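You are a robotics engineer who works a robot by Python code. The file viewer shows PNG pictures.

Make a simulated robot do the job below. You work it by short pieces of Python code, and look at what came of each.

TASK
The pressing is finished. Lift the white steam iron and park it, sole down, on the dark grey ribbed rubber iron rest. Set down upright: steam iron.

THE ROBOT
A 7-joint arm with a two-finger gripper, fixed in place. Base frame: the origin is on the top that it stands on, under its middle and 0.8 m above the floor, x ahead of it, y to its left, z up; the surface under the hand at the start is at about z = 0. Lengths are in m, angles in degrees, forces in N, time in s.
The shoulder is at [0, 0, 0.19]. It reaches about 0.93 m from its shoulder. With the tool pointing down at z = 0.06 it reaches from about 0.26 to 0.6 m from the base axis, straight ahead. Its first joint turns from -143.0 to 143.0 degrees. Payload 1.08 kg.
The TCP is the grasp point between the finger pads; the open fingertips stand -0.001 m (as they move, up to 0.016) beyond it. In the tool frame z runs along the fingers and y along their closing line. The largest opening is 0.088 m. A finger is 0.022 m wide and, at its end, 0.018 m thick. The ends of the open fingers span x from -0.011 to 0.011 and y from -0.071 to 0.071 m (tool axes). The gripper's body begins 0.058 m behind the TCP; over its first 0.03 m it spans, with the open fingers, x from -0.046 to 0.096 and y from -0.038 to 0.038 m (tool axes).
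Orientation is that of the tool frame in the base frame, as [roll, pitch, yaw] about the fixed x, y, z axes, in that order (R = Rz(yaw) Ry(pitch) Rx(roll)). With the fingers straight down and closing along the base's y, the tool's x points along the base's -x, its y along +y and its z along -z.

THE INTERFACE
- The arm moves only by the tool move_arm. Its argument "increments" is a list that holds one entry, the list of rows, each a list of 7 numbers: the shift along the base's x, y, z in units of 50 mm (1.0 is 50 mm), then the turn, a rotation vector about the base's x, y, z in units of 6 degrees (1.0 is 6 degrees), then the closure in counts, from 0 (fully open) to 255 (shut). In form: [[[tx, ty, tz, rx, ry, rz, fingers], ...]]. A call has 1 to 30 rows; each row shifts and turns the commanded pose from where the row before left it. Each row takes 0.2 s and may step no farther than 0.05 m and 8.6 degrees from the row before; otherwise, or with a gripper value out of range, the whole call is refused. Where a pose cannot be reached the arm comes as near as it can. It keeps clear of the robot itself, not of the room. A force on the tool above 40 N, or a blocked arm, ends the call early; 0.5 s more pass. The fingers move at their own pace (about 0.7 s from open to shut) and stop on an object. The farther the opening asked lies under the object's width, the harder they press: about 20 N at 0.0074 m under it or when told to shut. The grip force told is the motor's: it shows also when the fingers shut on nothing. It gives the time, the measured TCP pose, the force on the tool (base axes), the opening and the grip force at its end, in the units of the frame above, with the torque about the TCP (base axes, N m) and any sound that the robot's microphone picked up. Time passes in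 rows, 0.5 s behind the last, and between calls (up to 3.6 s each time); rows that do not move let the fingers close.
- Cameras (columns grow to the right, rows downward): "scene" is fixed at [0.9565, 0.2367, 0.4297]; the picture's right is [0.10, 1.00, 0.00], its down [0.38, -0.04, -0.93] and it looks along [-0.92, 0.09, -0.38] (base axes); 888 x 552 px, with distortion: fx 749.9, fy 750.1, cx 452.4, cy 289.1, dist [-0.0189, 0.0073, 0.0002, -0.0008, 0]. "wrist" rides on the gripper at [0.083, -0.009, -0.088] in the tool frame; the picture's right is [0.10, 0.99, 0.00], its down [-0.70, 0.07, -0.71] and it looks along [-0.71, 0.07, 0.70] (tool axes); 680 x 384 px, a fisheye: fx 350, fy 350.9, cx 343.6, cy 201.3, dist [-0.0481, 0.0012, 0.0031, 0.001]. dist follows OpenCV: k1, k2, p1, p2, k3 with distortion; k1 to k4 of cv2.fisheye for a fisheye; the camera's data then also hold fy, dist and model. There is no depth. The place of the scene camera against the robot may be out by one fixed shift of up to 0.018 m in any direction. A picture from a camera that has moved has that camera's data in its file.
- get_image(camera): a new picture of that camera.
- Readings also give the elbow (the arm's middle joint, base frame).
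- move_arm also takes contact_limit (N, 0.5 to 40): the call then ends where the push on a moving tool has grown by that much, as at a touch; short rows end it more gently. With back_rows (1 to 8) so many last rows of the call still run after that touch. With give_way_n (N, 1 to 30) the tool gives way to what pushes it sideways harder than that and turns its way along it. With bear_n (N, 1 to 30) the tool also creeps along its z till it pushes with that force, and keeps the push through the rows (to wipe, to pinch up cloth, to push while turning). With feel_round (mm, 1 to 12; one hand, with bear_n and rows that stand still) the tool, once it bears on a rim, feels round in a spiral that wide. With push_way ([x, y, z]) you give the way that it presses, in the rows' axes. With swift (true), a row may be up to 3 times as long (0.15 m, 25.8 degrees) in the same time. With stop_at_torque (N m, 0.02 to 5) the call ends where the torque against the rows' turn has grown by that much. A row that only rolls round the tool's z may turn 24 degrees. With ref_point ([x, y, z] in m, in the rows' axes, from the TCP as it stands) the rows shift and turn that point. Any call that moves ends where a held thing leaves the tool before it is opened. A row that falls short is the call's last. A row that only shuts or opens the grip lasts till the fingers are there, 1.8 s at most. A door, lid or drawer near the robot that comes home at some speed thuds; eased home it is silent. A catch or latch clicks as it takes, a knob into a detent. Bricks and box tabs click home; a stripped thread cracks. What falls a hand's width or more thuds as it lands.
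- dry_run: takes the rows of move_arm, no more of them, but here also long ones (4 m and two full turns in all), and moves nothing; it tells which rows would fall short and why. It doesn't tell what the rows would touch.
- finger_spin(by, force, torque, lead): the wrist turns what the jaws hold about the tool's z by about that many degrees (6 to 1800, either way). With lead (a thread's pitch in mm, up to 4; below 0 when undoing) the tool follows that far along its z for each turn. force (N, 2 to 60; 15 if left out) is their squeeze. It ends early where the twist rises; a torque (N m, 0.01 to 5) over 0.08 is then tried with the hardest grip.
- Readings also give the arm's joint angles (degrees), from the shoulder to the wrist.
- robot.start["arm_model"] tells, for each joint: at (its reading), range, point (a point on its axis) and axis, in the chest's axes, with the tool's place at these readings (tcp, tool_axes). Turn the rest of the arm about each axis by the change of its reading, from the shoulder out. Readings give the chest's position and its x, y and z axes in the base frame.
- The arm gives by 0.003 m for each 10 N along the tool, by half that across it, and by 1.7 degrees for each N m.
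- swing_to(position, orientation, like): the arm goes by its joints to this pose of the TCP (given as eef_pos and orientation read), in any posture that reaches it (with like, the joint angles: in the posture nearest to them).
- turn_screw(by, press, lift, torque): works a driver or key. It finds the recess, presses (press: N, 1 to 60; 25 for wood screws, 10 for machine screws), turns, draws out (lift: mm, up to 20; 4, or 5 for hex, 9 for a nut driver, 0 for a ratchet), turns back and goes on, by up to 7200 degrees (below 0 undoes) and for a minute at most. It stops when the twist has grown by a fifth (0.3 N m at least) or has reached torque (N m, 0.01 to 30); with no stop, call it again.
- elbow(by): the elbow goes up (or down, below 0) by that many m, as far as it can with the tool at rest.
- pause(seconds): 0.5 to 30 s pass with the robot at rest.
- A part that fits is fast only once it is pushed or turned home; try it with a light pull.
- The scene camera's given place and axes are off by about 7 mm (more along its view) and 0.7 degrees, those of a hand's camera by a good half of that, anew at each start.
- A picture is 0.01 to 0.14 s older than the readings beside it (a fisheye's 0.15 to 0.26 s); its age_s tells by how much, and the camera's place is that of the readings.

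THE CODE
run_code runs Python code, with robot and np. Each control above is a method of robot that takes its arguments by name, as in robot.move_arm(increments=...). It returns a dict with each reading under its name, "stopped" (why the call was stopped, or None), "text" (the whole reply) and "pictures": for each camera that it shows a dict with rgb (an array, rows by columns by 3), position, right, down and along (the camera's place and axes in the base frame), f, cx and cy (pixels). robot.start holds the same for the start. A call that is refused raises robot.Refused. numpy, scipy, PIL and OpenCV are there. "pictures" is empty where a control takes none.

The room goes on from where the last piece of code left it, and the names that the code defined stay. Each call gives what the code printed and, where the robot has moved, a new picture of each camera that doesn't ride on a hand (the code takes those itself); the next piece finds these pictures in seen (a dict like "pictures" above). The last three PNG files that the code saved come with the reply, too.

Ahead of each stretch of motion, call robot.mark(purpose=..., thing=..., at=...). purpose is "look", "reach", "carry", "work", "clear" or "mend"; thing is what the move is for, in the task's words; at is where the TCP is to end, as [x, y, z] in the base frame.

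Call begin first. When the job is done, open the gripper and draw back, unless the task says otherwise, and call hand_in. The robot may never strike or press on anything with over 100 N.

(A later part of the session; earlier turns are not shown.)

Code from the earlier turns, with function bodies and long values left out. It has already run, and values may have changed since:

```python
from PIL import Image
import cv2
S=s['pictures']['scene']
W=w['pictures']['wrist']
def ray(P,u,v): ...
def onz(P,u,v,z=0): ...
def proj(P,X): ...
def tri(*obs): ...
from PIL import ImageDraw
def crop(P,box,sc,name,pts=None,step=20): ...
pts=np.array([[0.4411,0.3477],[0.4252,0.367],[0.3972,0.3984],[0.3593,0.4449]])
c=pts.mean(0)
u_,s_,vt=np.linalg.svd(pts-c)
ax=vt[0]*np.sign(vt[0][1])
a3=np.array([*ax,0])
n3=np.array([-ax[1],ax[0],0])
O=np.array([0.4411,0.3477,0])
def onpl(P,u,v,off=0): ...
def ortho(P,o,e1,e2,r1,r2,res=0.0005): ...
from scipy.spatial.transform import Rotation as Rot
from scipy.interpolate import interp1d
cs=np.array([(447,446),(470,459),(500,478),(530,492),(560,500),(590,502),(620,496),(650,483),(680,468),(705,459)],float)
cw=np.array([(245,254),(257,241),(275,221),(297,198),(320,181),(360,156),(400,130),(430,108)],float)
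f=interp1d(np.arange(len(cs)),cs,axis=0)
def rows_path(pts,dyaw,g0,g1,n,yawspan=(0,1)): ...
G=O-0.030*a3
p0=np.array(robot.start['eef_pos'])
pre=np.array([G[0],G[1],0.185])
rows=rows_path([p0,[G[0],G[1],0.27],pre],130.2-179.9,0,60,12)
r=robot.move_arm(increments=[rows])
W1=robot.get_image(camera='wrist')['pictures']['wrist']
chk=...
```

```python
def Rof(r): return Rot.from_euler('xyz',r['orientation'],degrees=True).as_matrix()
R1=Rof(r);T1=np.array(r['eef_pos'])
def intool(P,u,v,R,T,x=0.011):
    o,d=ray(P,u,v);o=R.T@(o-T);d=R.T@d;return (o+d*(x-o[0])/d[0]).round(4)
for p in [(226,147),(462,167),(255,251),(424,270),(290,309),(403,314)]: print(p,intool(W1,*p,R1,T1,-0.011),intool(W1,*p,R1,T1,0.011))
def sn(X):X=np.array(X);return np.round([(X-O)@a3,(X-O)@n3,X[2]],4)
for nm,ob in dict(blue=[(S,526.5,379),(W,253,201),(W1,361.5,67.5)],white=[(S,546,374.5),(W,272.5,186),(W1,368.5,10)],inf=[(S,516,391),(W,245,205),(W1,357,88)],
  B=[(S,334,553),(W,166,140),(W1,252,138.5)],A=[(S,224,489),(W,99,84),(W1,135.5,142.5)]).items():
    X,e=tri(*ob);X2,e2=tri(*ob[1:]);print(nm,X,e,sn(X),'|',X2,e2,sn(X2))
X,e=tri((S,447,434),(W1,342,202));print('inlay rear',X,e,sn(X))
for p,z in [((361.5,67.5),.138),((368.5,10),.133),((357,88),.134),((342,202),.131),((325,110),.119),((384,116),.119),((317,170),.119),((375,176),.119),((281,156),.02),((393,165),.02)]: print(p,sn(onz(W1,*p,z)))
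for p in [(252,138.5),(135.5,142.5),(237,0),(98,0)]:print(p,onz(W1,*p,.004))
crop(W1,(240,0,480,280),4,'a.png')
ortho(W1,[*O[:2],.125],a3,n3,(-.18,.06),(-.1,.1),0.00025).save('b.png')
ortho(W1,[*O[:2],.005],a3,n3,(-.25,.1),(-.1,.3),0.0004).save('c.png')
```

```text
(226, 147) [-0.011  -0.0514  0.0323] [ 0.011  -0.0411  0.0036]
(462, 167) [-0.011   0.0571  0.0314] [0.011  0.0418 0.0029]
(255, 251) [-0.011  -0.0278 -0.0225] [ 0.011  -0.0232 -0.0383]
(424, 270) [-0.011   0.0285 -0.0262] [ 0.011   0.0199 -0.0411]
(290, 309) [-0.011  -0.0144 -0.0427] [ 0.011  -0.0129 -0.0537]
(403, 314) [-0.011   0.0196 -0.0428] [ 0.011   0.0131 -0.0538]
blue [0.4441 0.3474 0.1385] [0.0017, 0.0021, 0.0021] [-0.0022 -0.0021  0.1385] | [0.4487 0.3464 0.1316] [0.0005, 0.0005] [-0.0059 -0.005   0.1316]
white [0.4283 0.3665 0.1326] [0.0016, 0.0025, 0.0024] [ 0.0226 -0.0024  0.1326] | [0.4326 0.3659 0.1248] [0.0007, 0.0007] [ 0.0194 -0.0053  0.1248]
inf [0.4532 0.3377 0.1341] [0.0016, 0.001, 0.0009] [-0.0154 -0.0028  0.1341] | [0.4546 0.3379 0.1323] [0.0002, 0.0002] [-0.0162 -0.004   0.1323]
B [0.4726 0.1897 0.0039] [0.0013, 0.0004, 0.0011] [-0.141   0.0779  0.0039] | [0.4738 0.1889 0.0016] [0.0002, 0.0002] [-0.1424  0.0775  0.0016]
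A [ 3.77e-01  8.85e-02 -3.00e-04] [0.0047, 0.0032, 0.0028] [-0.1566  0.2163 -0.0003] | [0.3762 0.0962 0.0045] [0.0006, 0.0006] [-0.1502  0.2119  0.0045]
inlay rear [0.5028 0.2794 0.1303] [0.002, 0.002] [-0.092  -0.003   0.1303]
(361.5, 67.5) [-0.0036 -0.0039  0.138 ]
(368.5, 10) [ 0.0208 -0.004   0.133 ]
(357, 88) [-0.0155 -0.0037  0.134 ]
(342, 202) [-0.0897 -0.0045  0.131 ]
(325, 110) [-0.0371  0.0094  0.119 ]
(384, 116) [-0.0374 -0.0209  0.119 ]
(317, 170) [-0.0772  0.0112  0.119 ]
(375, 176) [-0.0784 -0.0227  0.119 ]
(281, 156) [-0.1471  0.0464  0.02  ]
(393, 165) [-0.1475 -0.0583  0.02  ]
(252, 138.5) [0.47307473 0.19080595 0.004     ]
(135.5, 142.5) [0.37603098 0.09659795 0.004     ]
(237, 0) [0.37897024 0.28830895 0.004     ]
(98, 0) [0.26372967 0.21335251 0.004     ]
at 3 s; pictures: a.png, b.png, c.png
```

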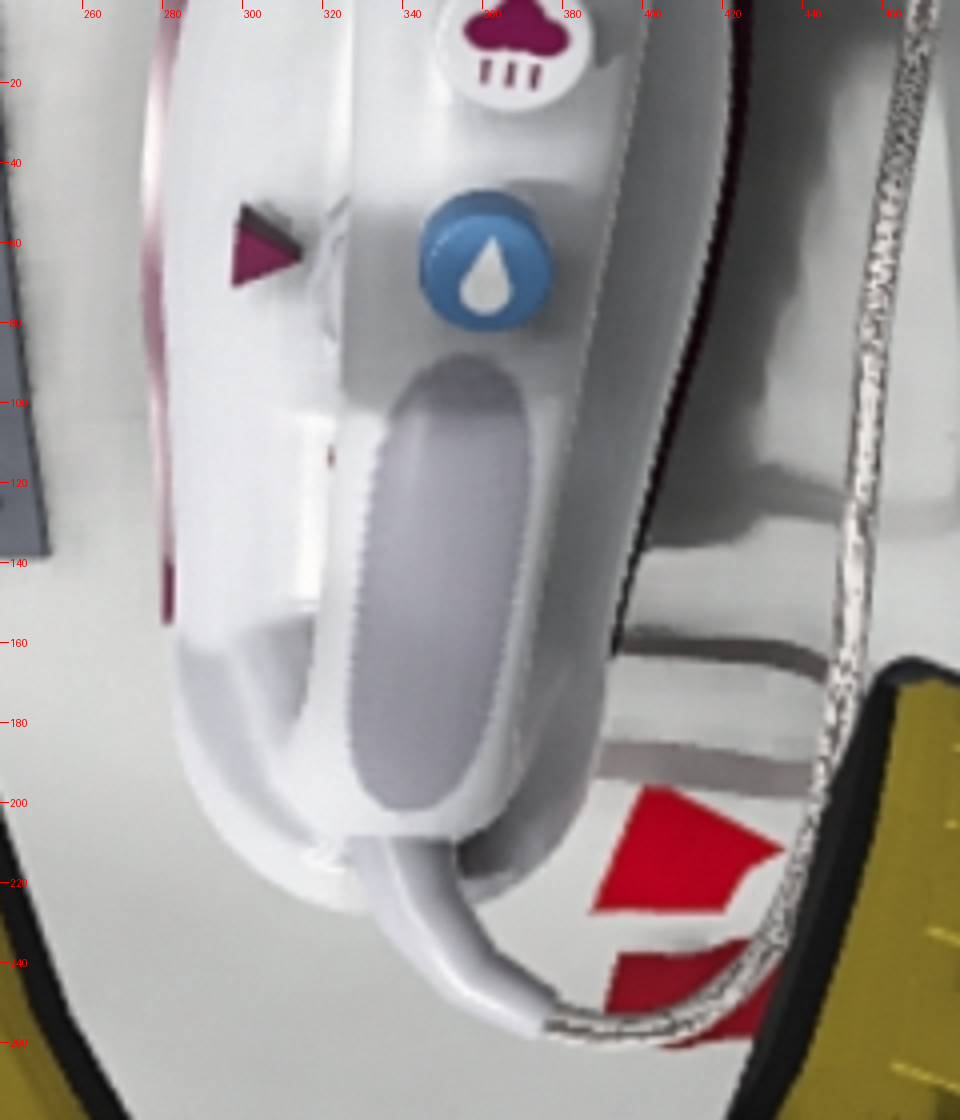

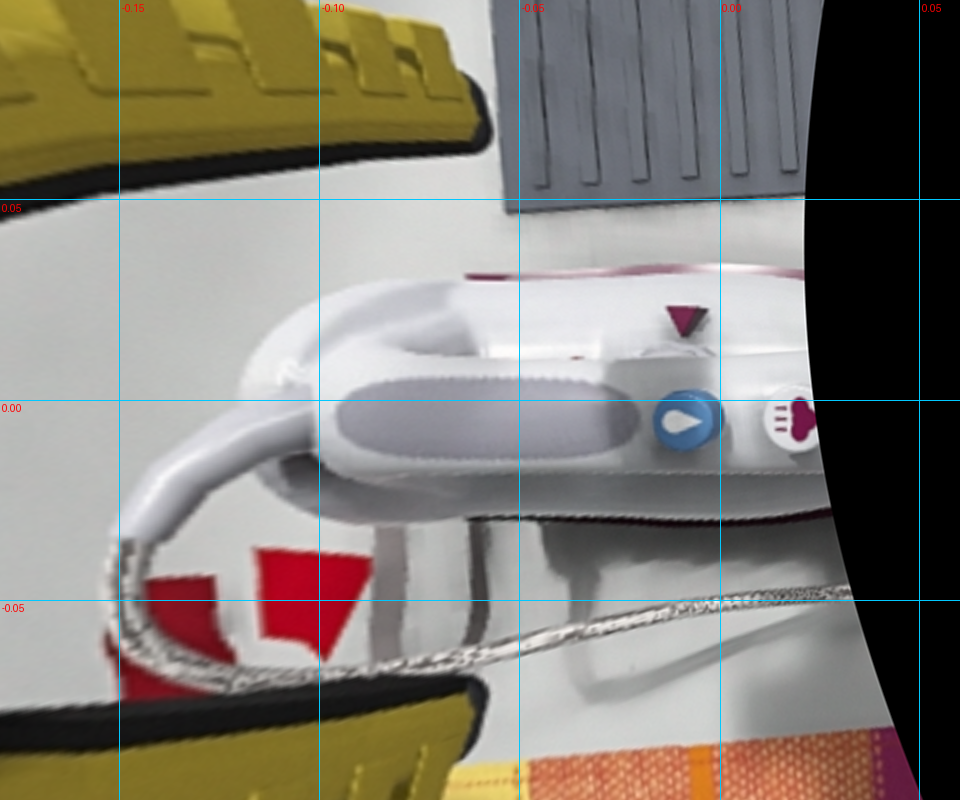

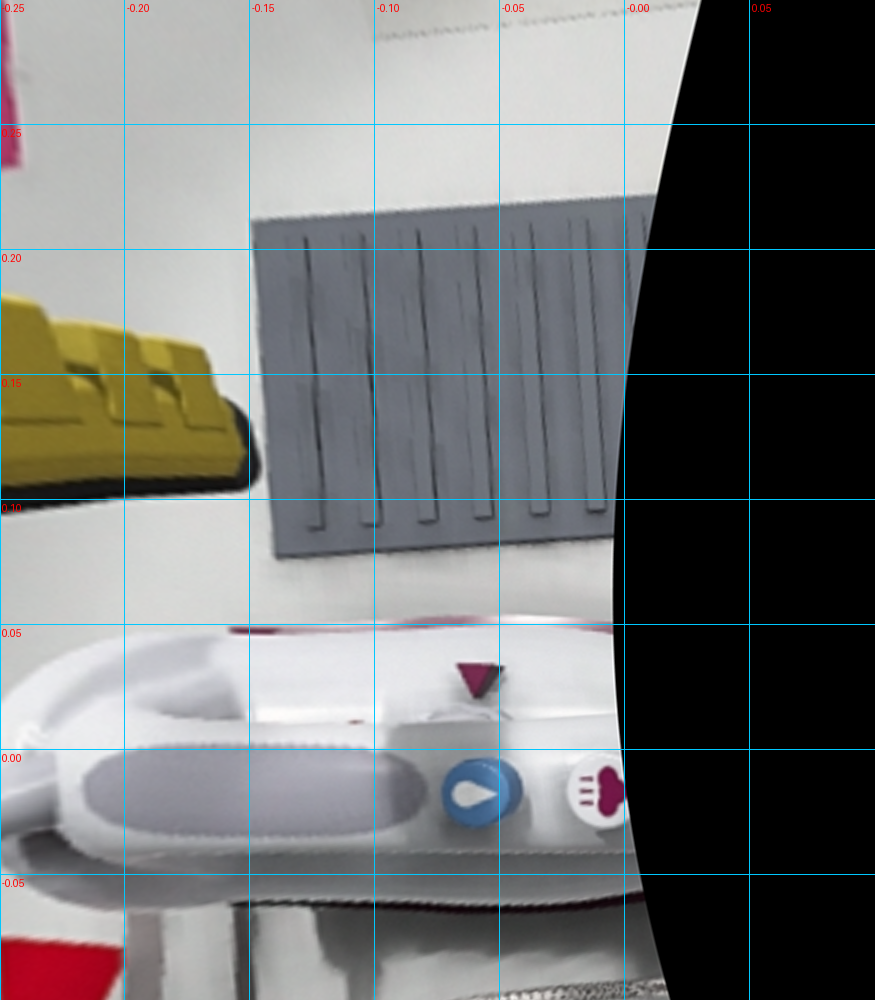

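```python
X,e=tri((S,369,540),(W1,281,156));print('rear corner',X,e,sn(X))
G=O-0.029*a3-0.0042*n3;G[2]=0.112
cur=T1.copy()
robot.mark(purpose='reach',thing='white steam iron',at=G.tolist())
rows=rows_path([cur,[G[0],G[1],0.16],G],0,60,70,7)
r=robot.move_arm(increments=[rows]);print(r['text'])
W2=robot.get_image(camera='wrist')['pictures']['wrist']
crop(W2,(0,0,680,384),2,'a.png',None,40)
if r['stopped'] is None and np.linalg.norm(r['ft_force'])<3 and np.linalg.norm(np.array(r['eef_pos'])-G)<0.004:
    r=robot.move_arm(increments=[[[0,0,0,0,0,0,255]]]);print(r['text'])
W3=robot.get_image(camera='wrist')['pictures']['wrist'];S3=robot.get_image(camera='scene')['pictures']['scene']
crop(W3,(0,0,680,384),2,'b.png',None,40);crop(S3,(340,290,660,552),4,'c.png')
```

```text
rear corner [0.4947 0.2173 0.0353] [0.001, 0.001] [-0.1342  0.0432  0.0353]
time: 4.5
eef_pos: [0.4645, 0.3293, 0.1125]
orientation: [-179.8, -0.2, 130.2]
ft_force: [0.4, -0.3, -0.1]
ft_torque: [-0.04, 0.01, 0.01]
gripper_width: 0.0646
grip_force: 2.7
joint angles: [-45.0, 25.3, 6.9, 7.0, -3.4, 25.2, 82.2]
elbow: [0.3183, 0.2375, 0.3993]
joints allow a turn about the tool's z of: [100.0, -260.0]
chest position: [-0.0003, -0.0003, 0.2758]
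chest axes: [[1.0, 0.0, 0.0], [0.0, 1.0, 0.0], [0.0, 0.0, 1.0]]
time: 6.5
eef_pos: [0.4633, 0.3274, 0.1105]
orientation: [-179.8, 0.1, 130.2]
ft_force: [-0.2, -0.2, -4.5]
mean force: [-0.13, 0.03, -0.73]
ft_torque: [-0.06, -0.03, 0.03]
gripper_width: 0.0268
grip_force: 16.9
joint angles: [-45.0, 25.3, 6.8, 7.1, -3.5, 25.2, 82.3]
elbow: [0.3187, 0.2356, 0.3995]
joints allow a turn about the tool's z of: [100.0, -270.0]
chest position: [-0.0003, -0.0003, 0.2758]
chest axes: [[1.0, 0.0, -0.0001], [0.0, 1.0, -0.0001], [0.0001, 0.0001, 1.0]]
at 6 s; pictures: scene, a.png, b.png, c.png
```

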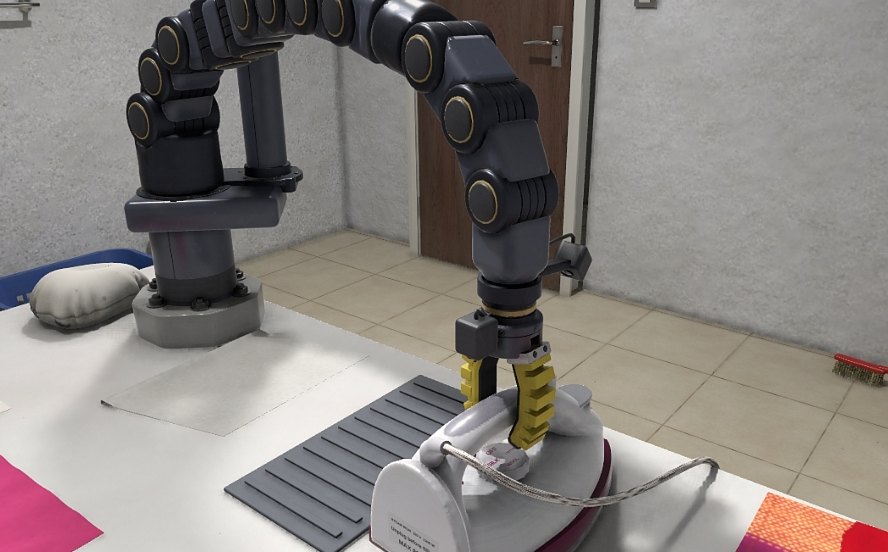

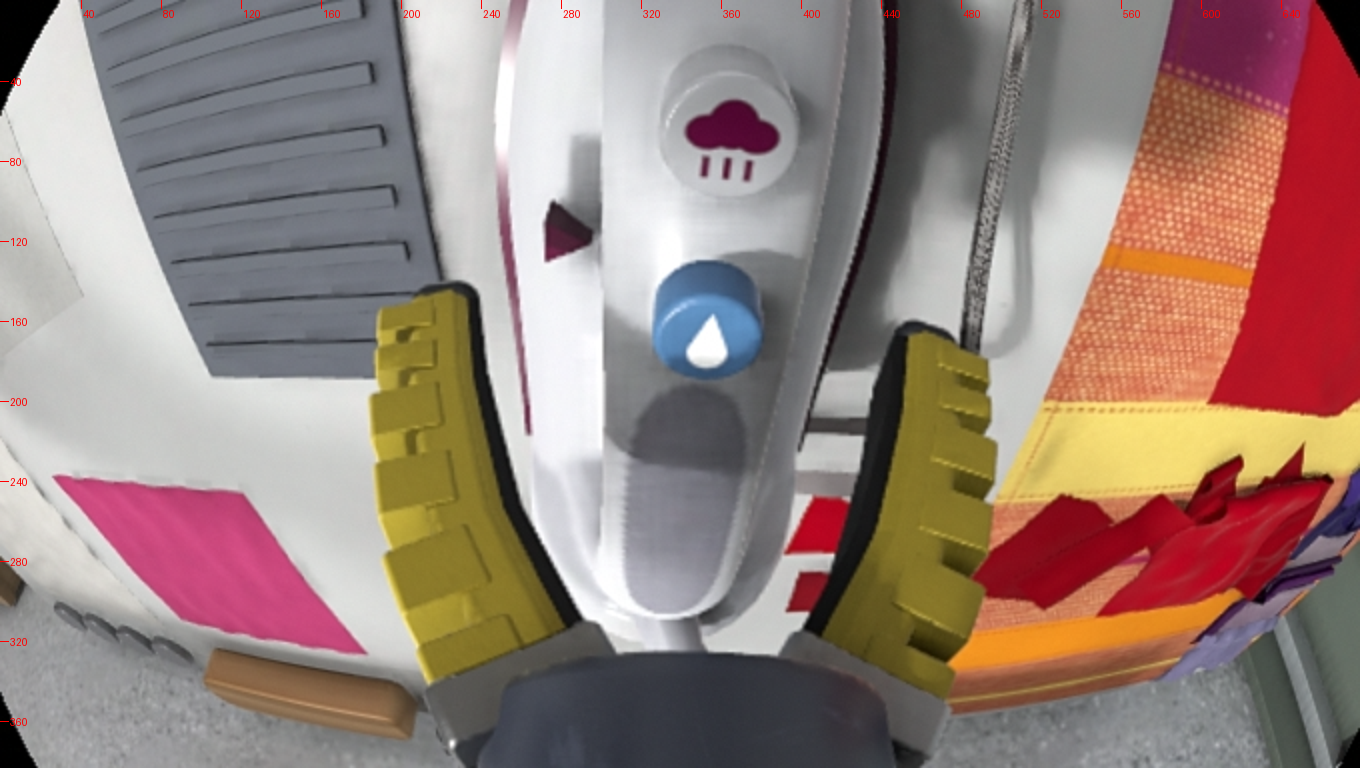

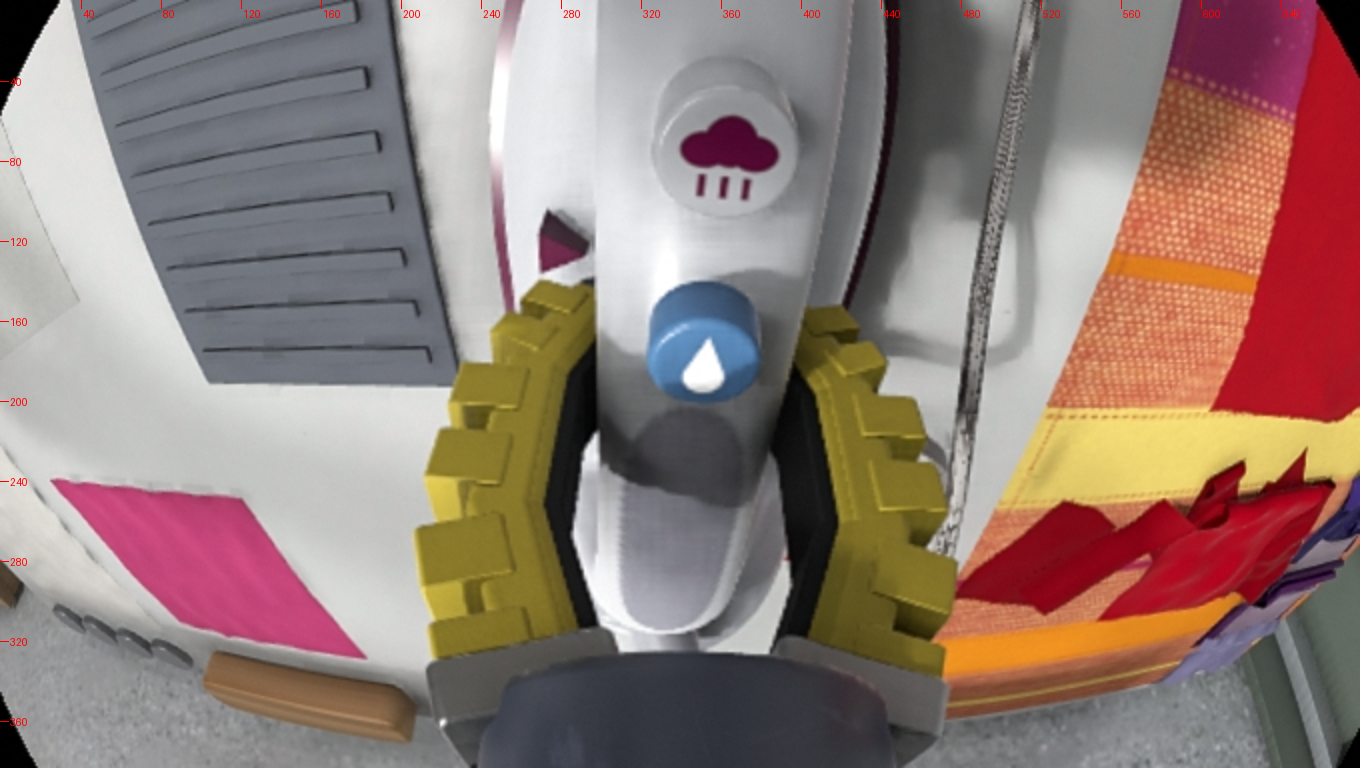

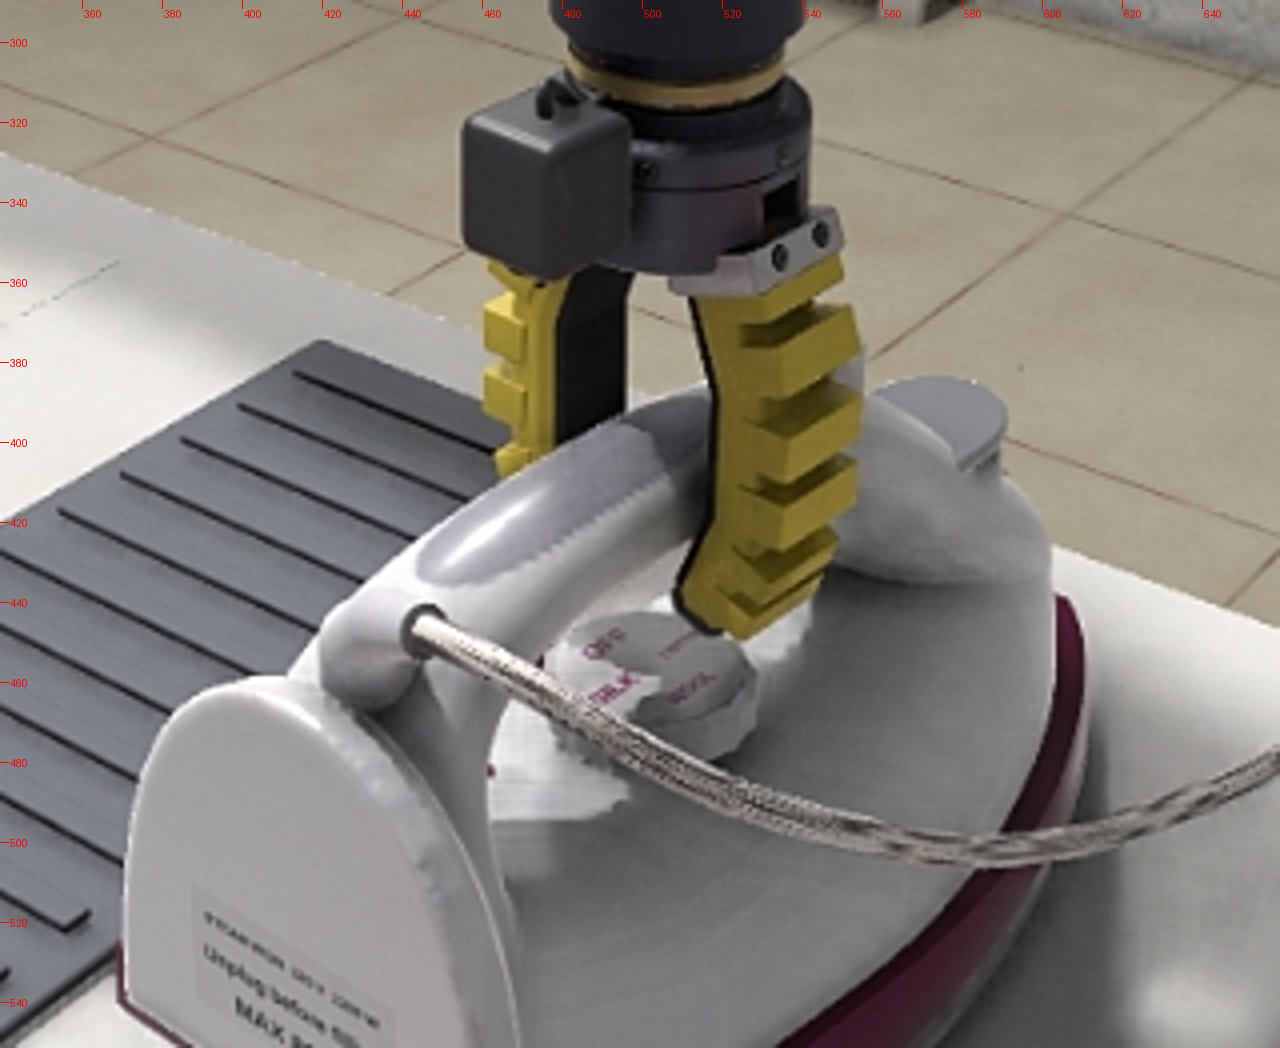

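```python
ar=np.array([np.cos(np.radians(134)),np.sin(np.radians(134)),0]);nr=np.array([-ar[1],ar[0],0])
RC=np.array([0.3316,0.2392,0]);PL=RC-0.026*ar;PL[2]=0.119
robot.mark(purpose='carry',thing='white steam iron',at=PL.tolist())
rows=rows_path([G,G+[0,0,0.045]],0,255,255,6)
r=robot.move_arm(increments=[rows]);print(r['text'])
W4=robot.get_image(camera='wrist')['pictures']['wrist'];S4=robot.get_image(camera='scene')['pictures']['scene']
crop(W4,(0,0,680,384),2,'b.png',None,40);crop(S4,(320,230,740,552),3,'c.png')
```

```text
time: 8.5
eef_pos: [0.4636, 0.3279, 0.1575]
orientation: [-179.9, 0.0, 130.3]
ft_force: [0.1, -0.1, -9.2]
ft_torque: [-0.08, 0.0, 0.02]
gripper_width: 0.0268
grip_force: 17.4
joint angles: [-44.6, 23.8, 6.4, 6.7, -4.2, 27.2, 82.7]
elbow: [0.3115, 0.2311, 0.4302]
joints allow a turn about the tool's z of: [100.0, -270.0]
chest position: [-0.0003, -0.0003, 0.2758]
chest axes: [[1.0, 0.0, -0.0002], [0.0, 1.0, -0.0001], [0.0002, 0.0001, 1.0]]
at 9 s; pictures: scene, b.png, c.png
```

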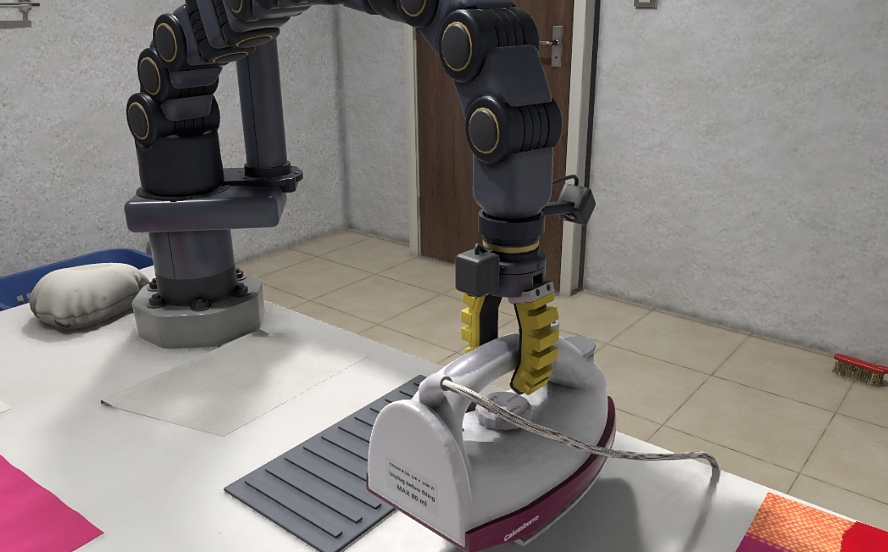

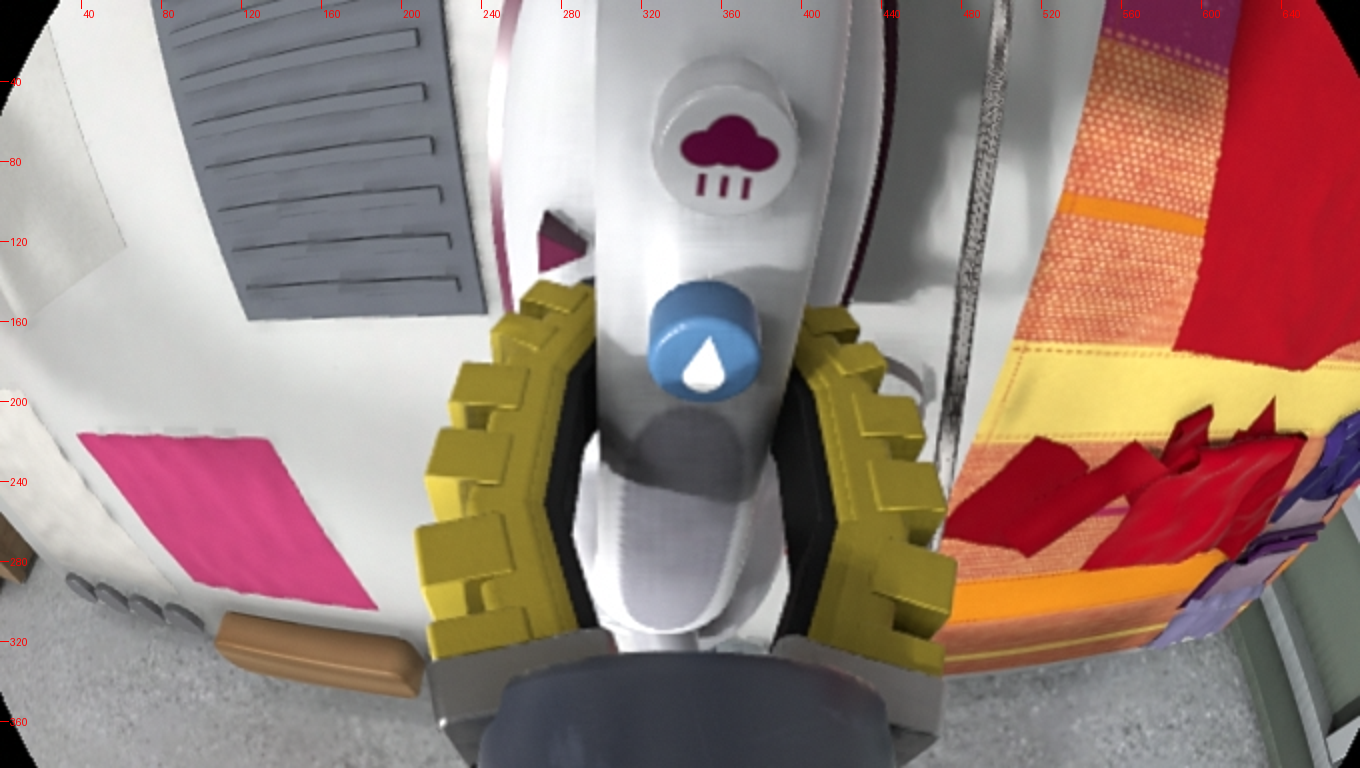

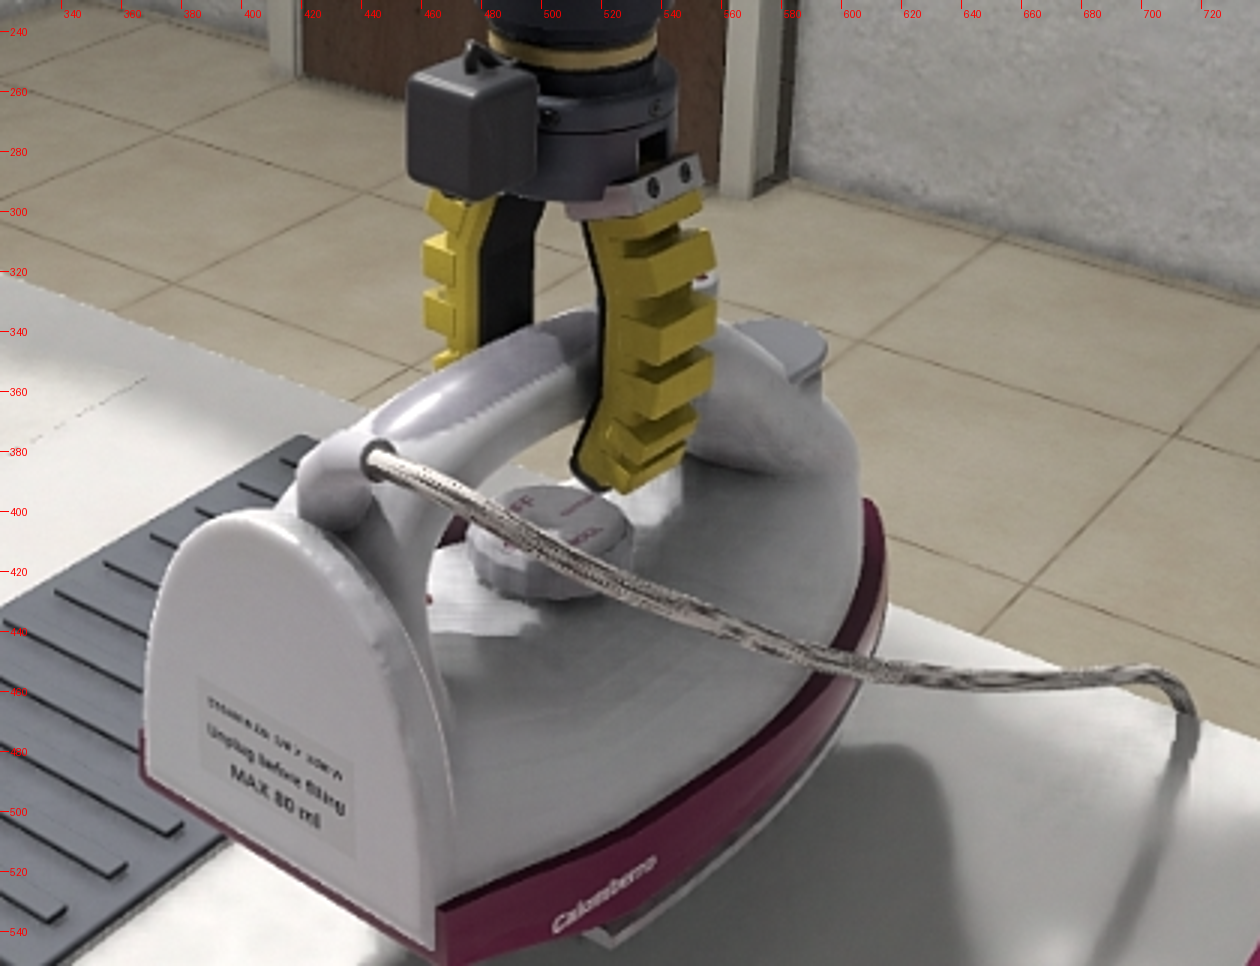

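```python
cur=G+[0,0,0.045]
above=np.array([PL[0],PL[1],0.134])
rows=rows_path([cur,[*(cur[:2]*.3+PL[:2]*.7),0.165],[PL[0],PL[1],0.165],above],134-130.3,255,255,13)
r=robot.move_arm(increments=[rows]);print(r['text'])
W5=robot.get_image(camera='wrist')['pictures']['wrist'];S5=robot.get_image(camera='scene')['pictures']['scene']
cor=np.array([RC+i*.134*ar+j*.0675*nr+[0,0,.004] for i in(-1,-.5,0,1) for j in (-1,1)])
crop(W5,(0,0,680,384),2,'b.png',cor,40);crop(S5,(200,230,740,552),3,'c.png',cor)
```

```text
time: 11.8
eef_pos: [0.3495, 0.2205, 0.1338]
orientation: [-179.9, 0.2, 134.2]
ft_force: [-0.2, 0.0, -9.4]
ft_torque: [-0.07, -0.02, 0.0]
gripper_width: 0.0268
grip_force: 17.5
joint angles: [-37.6, 13.8, 6.9, 24.9, -16.6, 13.2, 87.2]
elbow: [0.2702, 0.1516, 0.4986]
joints allow a turn about the tool's z of: [110.0, -270.0]
chest position: [-0.0003, -0.0003, 0.2758]
chest axes: [[1.0, 0.0, -0.0001], [0.0, 1.0, -0.0001], [0.0001, 0.0001, 1.0]]
at 12 s; pictures: scene, b.png, c.png
```

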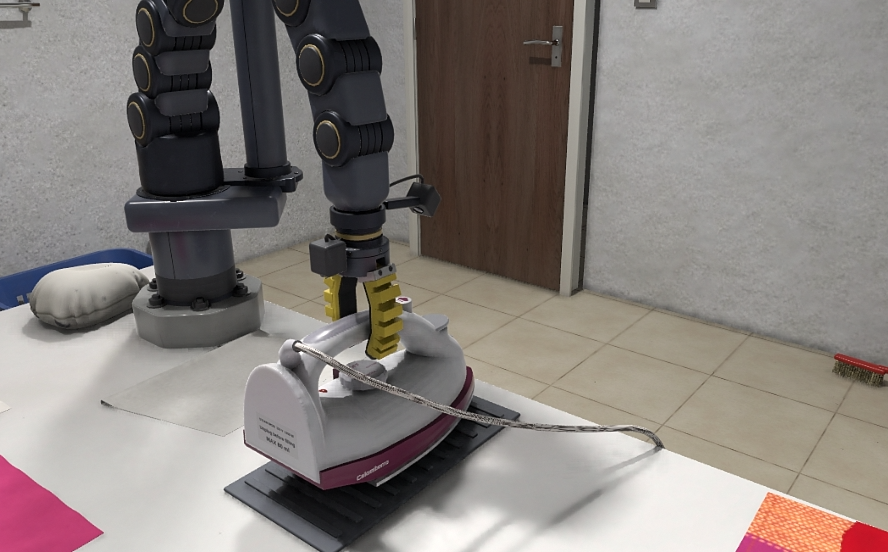

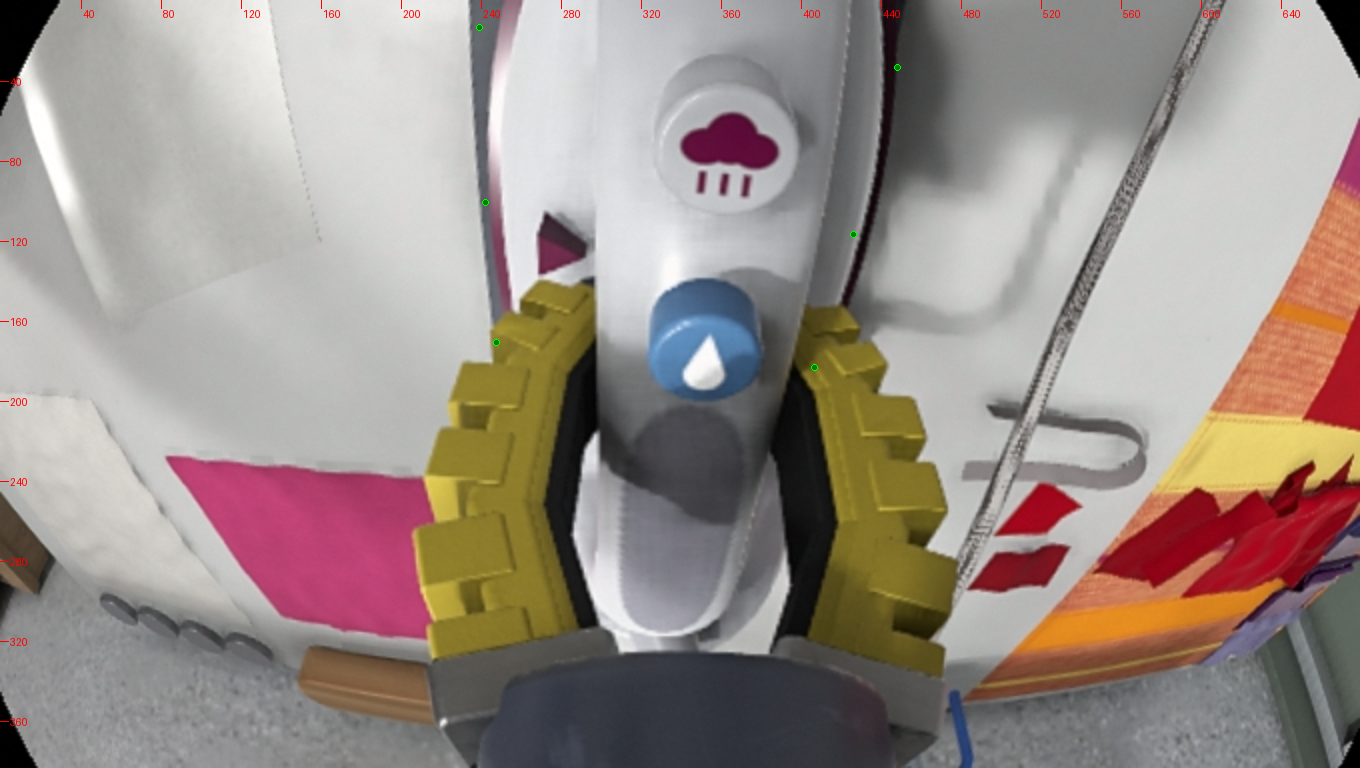

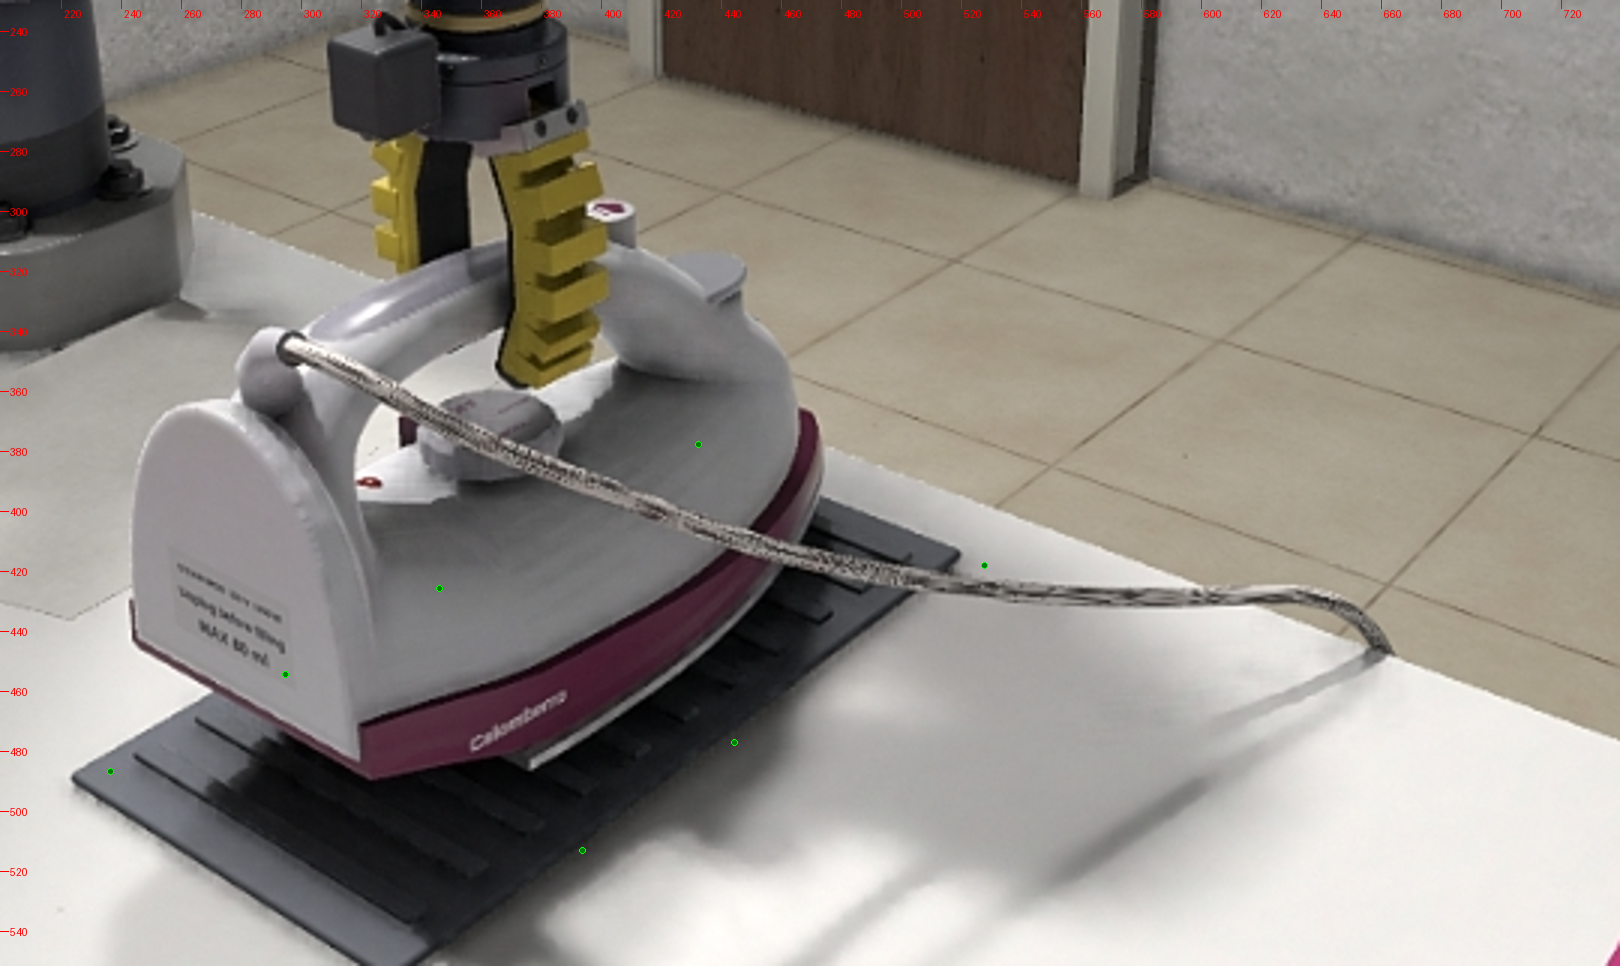

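```python
def rs(X):X=np.array(X);return np.round([(X-RC)@ar,(X-RC)@nr,X[2]],4)
for p in [(234,0),(238,100),(245,160)]: print('left edge W5',rs(onz(W5,*p,.004)))
print('W3',rs(onz(W3,105,190,.004)),rs(onz(W3,229,192,.004)),'W4',rs(onz(W4,123,159.5,.004)),rs(onz(W4,243,156.5,.004)))
for nm,p in dict(A=(224,488),B=(334,553),C=(520,413.5),D=(420,374.5)).items(): print(nm,rs(onz(S5,*p,.004)))
print('sole rear right',rs(onz(S5,376,486,.022)),'sole side',rs(onz(S5,430,452,.022)))
print('heel corners',rs(onz(S5,244,443,.022+.030)),rs(onz(S5,323,489,.022+.030)))
```

```text
left edge W5 [0.0093 0.071  0.004 ]
left edge W5 [-0.0664  0.0705  0.004 ]
left edge W5 [-0.1225  0.0689  0.004 ]
W3 [-0.1356  0.0654  0.004 ] [-0.1345 -0.0675  0.004 ] W4 [-0.1358  0.0675  0.004 ] [-0.134 -0.069  0.004]
A [-0.1425  0.0744  0.004 ]
B [-0.1336 -0.0655  0.004 ]
C [ 0.1361 -0.0562  0.004 ]
D [0.1302 0.0833 0.004 ]
sole rear right [-0.0669 -0.0464  0.022 ] sole side [ 0.0019 -0.0481  0.022 ]
heel corners [-0.127   0.0572  0.052 ] [-0.1245 -0.0462  0.052 ]
at 12 s; pictures: none, as the robot has not moved
```

```python
d=-0.005*ar+0.0005*nr
PL2=PL+d
robot.mark(purpose='carry',thing='white steam iron',at=PL2.tolist())
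rows=[[d[0]/3/.05,d[1]/3/.05,-0.003/.05,0,0,0,255]]*3+[[0,0,-0.002/.05,0,0,0,255]]+[[0,0,-0.0013/.05,0,0,0,255]]*9
r=robot.move_arm(increments=[rows],contact_limit=6);print(r['text'])
W6=robot.get_image(camera='wrist')['pictures']['wrist'];S6=robot.get_image(camera='scene')['pictures']['scene']
crop(W6,(0,0,680,384),2,'b.png',None,40);crop(S6,(200,230,740,552),3,'c.png')
```

```text
time: 14.6
eef_pos: [0.3535, 0.2163, 0.1174]
orientation: [180.0, 0.1, 134.2]
ft_force: [-0.6, -0.8, -8.5]
ft_torque: [-0.04, -0.03, 0.0]
gripper_width: 0.0268
grip_force: 17.0
joint angles: [-36.8, 14.6, 6.8, 24.9, -16.8, 12.3, 86.6]
elbow: [0.2786, 0.1502, 0.4866]
joints allow a turn about the tool's z of: [110.0, -270.0]
chest position: [-0.0003, -0.0003, 0.2758]
chest axes: [[1.0, 0.0, -0.0001], [0.0, 1.0, -0.0001], [0.0001, 0.0001, 1.0]]
stopped in row 11: the force on the tool changed by as much as was asked; the commanded pose now lies on the row's line, as far along as the tool got
at 15 s; pictures: scene, b.png, c.png
```

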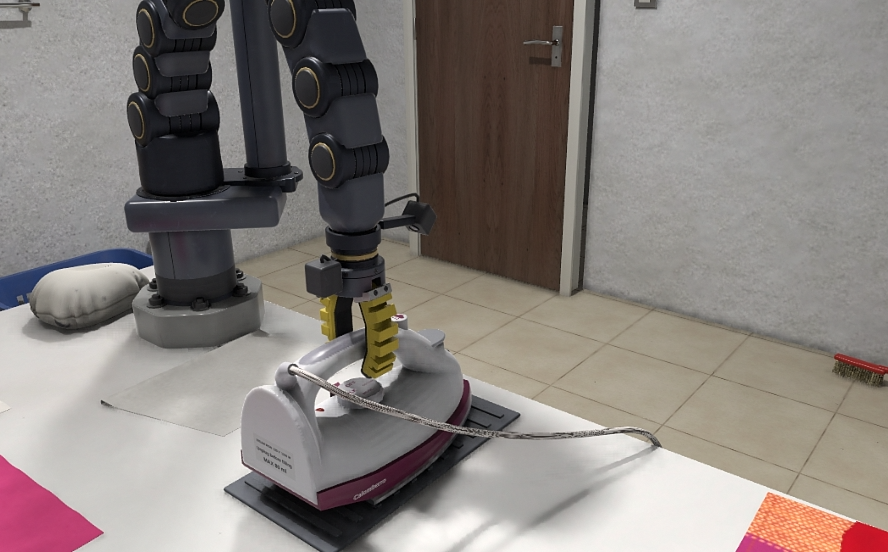

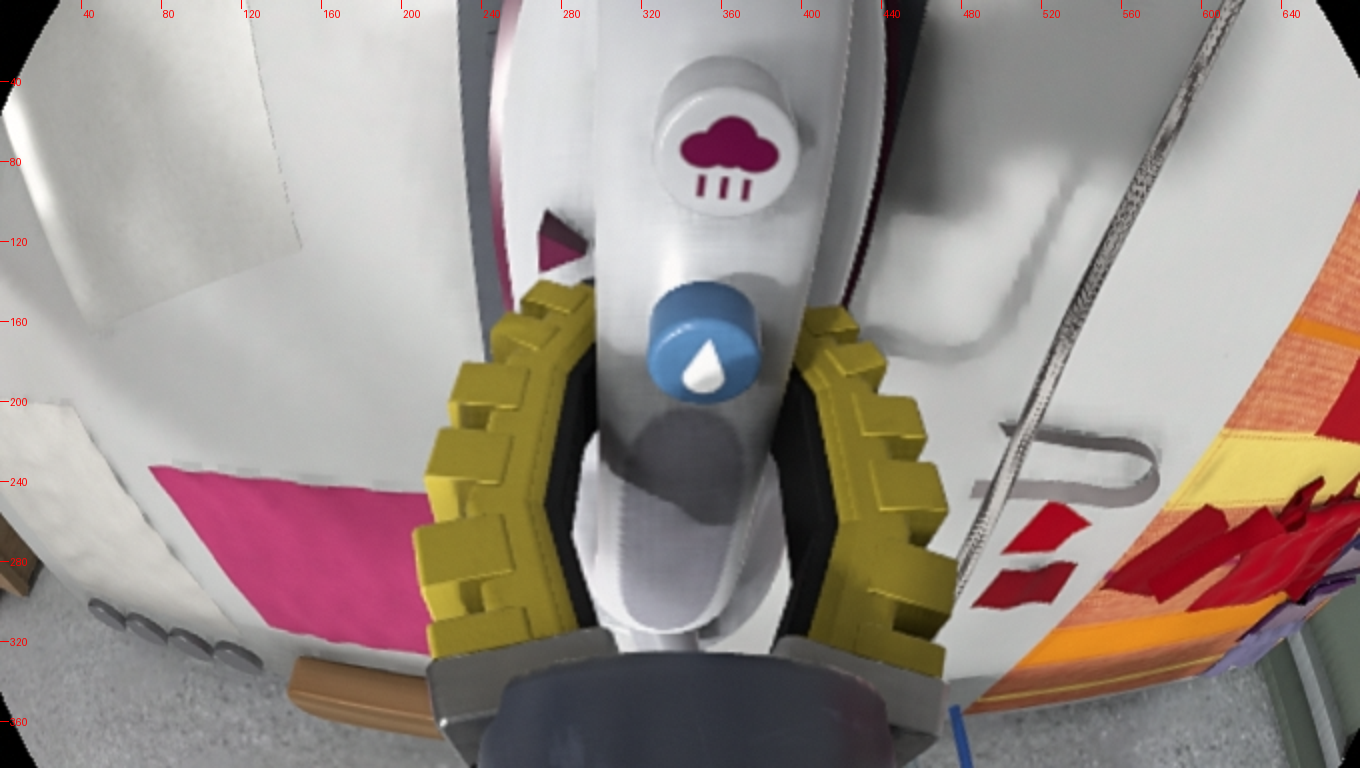

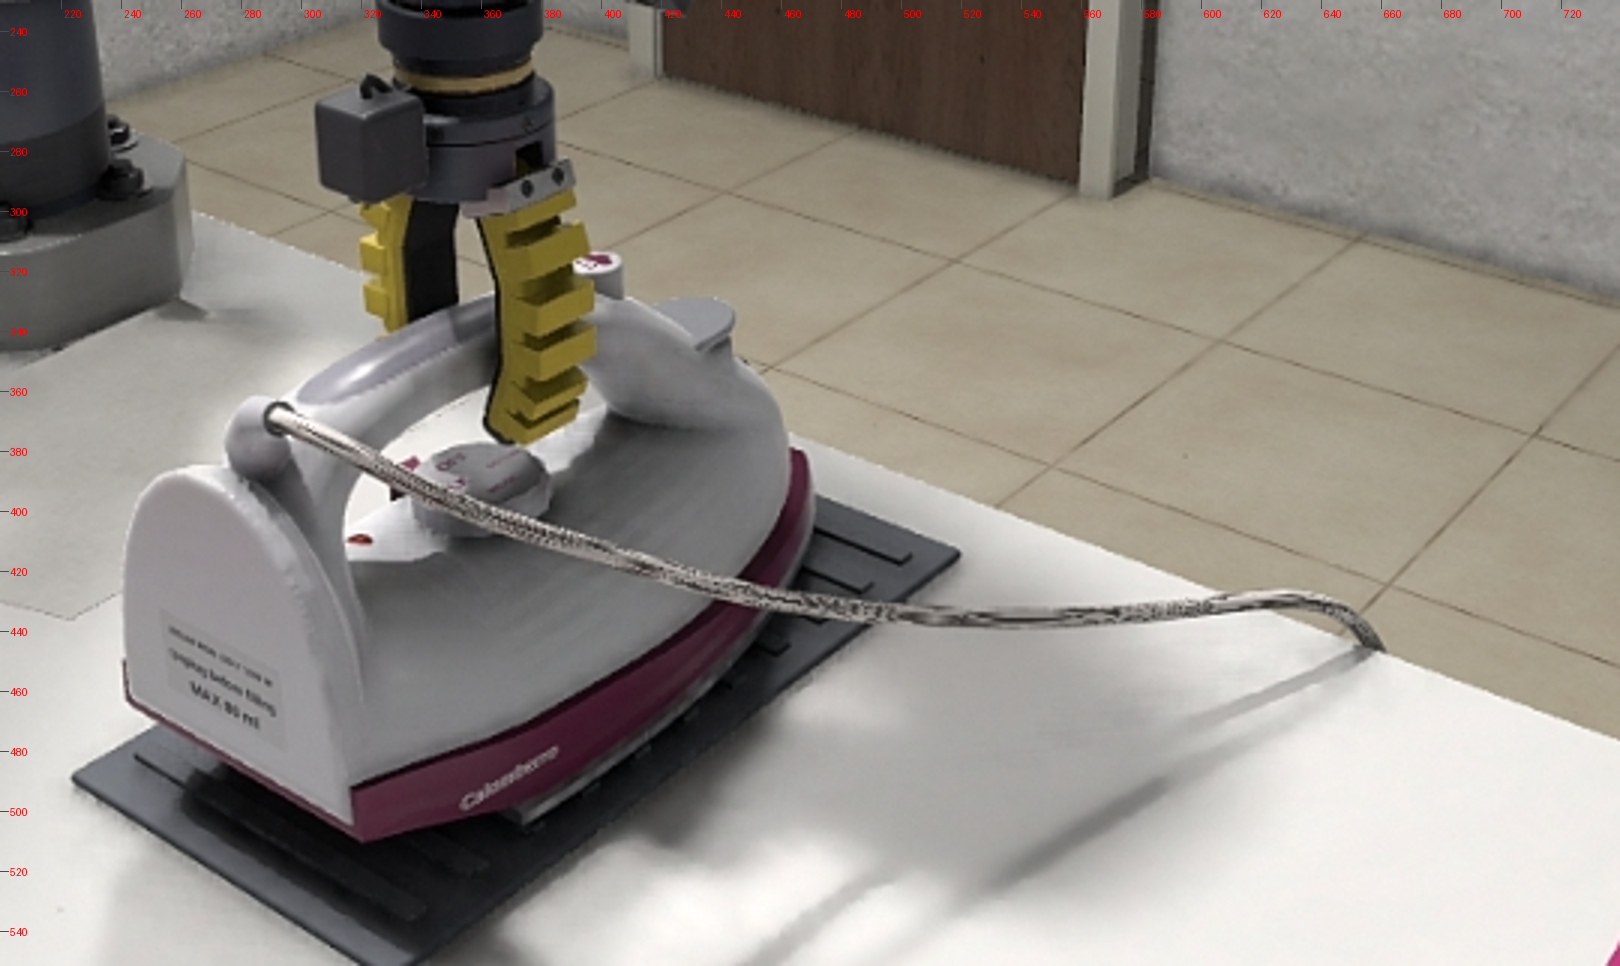

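```python
r=robot.move_arm(increments=[[[0,0,-0.001/.05,0,0,0,255]]*2]);print(r['text'])
if r['ft_force'][2]>-6:
    T=np.array(r['eef_pos'])
    robot.mark(purpose='clear',thing='white steam iron',at=[float(T[0]),float(T[1]),0.26])
    r=robot.move_arm(increments=[[[0,0,0,0,0,0,60]]]);print(r['text'])
W7=robot.get_image(camera='wrist')['pictures']['wrist'];S7=robot.get_image(camera='scene')['pictures']['scene']
crop(W7,(0,0,680,384),2,'b.png',None,40);crop(S7,(200,230,740,552),3,'c.png')
```

```text
time: 15.1
eef_pos: [0.3535, 0.2163, 0.1171]
orientation: [180.0, 0.1, 134.2]
ft_force: [-1.5, -0.6, -3.3]
ft_torque: [0.04, -0.02, 0.02]
gripper_width: 0.0272
grip_force: 16.1
joint angles: [-36.8, 14.6, 6.9, 24.9, -16.8, 12.3, 86.5]
elbow: [0.2741, 0.1517, 0.4838]
joints allow a turn about the tool's z of: [110.0, -270.0]
chest position: [-0.0003, -0.0003, 0.2758]
chest axes: [[1.0, 0.0, 0.0], [0.0, 1.0, 0.0], [0.0, 0.0, 1.0]]
time: 16.3
eef_pos: [0.3539, 0.2166, 0.1173]
orientation: [179.9, 0.2, 134.2]
ft_force: [0.6, 0.5, -0.5]
mean force: [0.27, -0.16, -1.97]
ft_torque: [-0.03, -0.02, -0.02]
gripper_width: 0.0685
grip_force: 2.8
joint angles: [-36.7, 14.6, 6.7, 24.9, -16.7, 12.2, 86.6]
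elbow: [0.2746, 0.1521, 0.4854]
joints allow a turn about the tool's z of: [110.0, -270.0]
chest position: [-0.0003, -0.0003, 0.2758]
chest axes: [[1.0, 0.0, 0.0], [0.0, 1.0, 0.0], [0.0, 0.0, 1.0]]
at 16 s; pictures: scene, b.png, c.png
```

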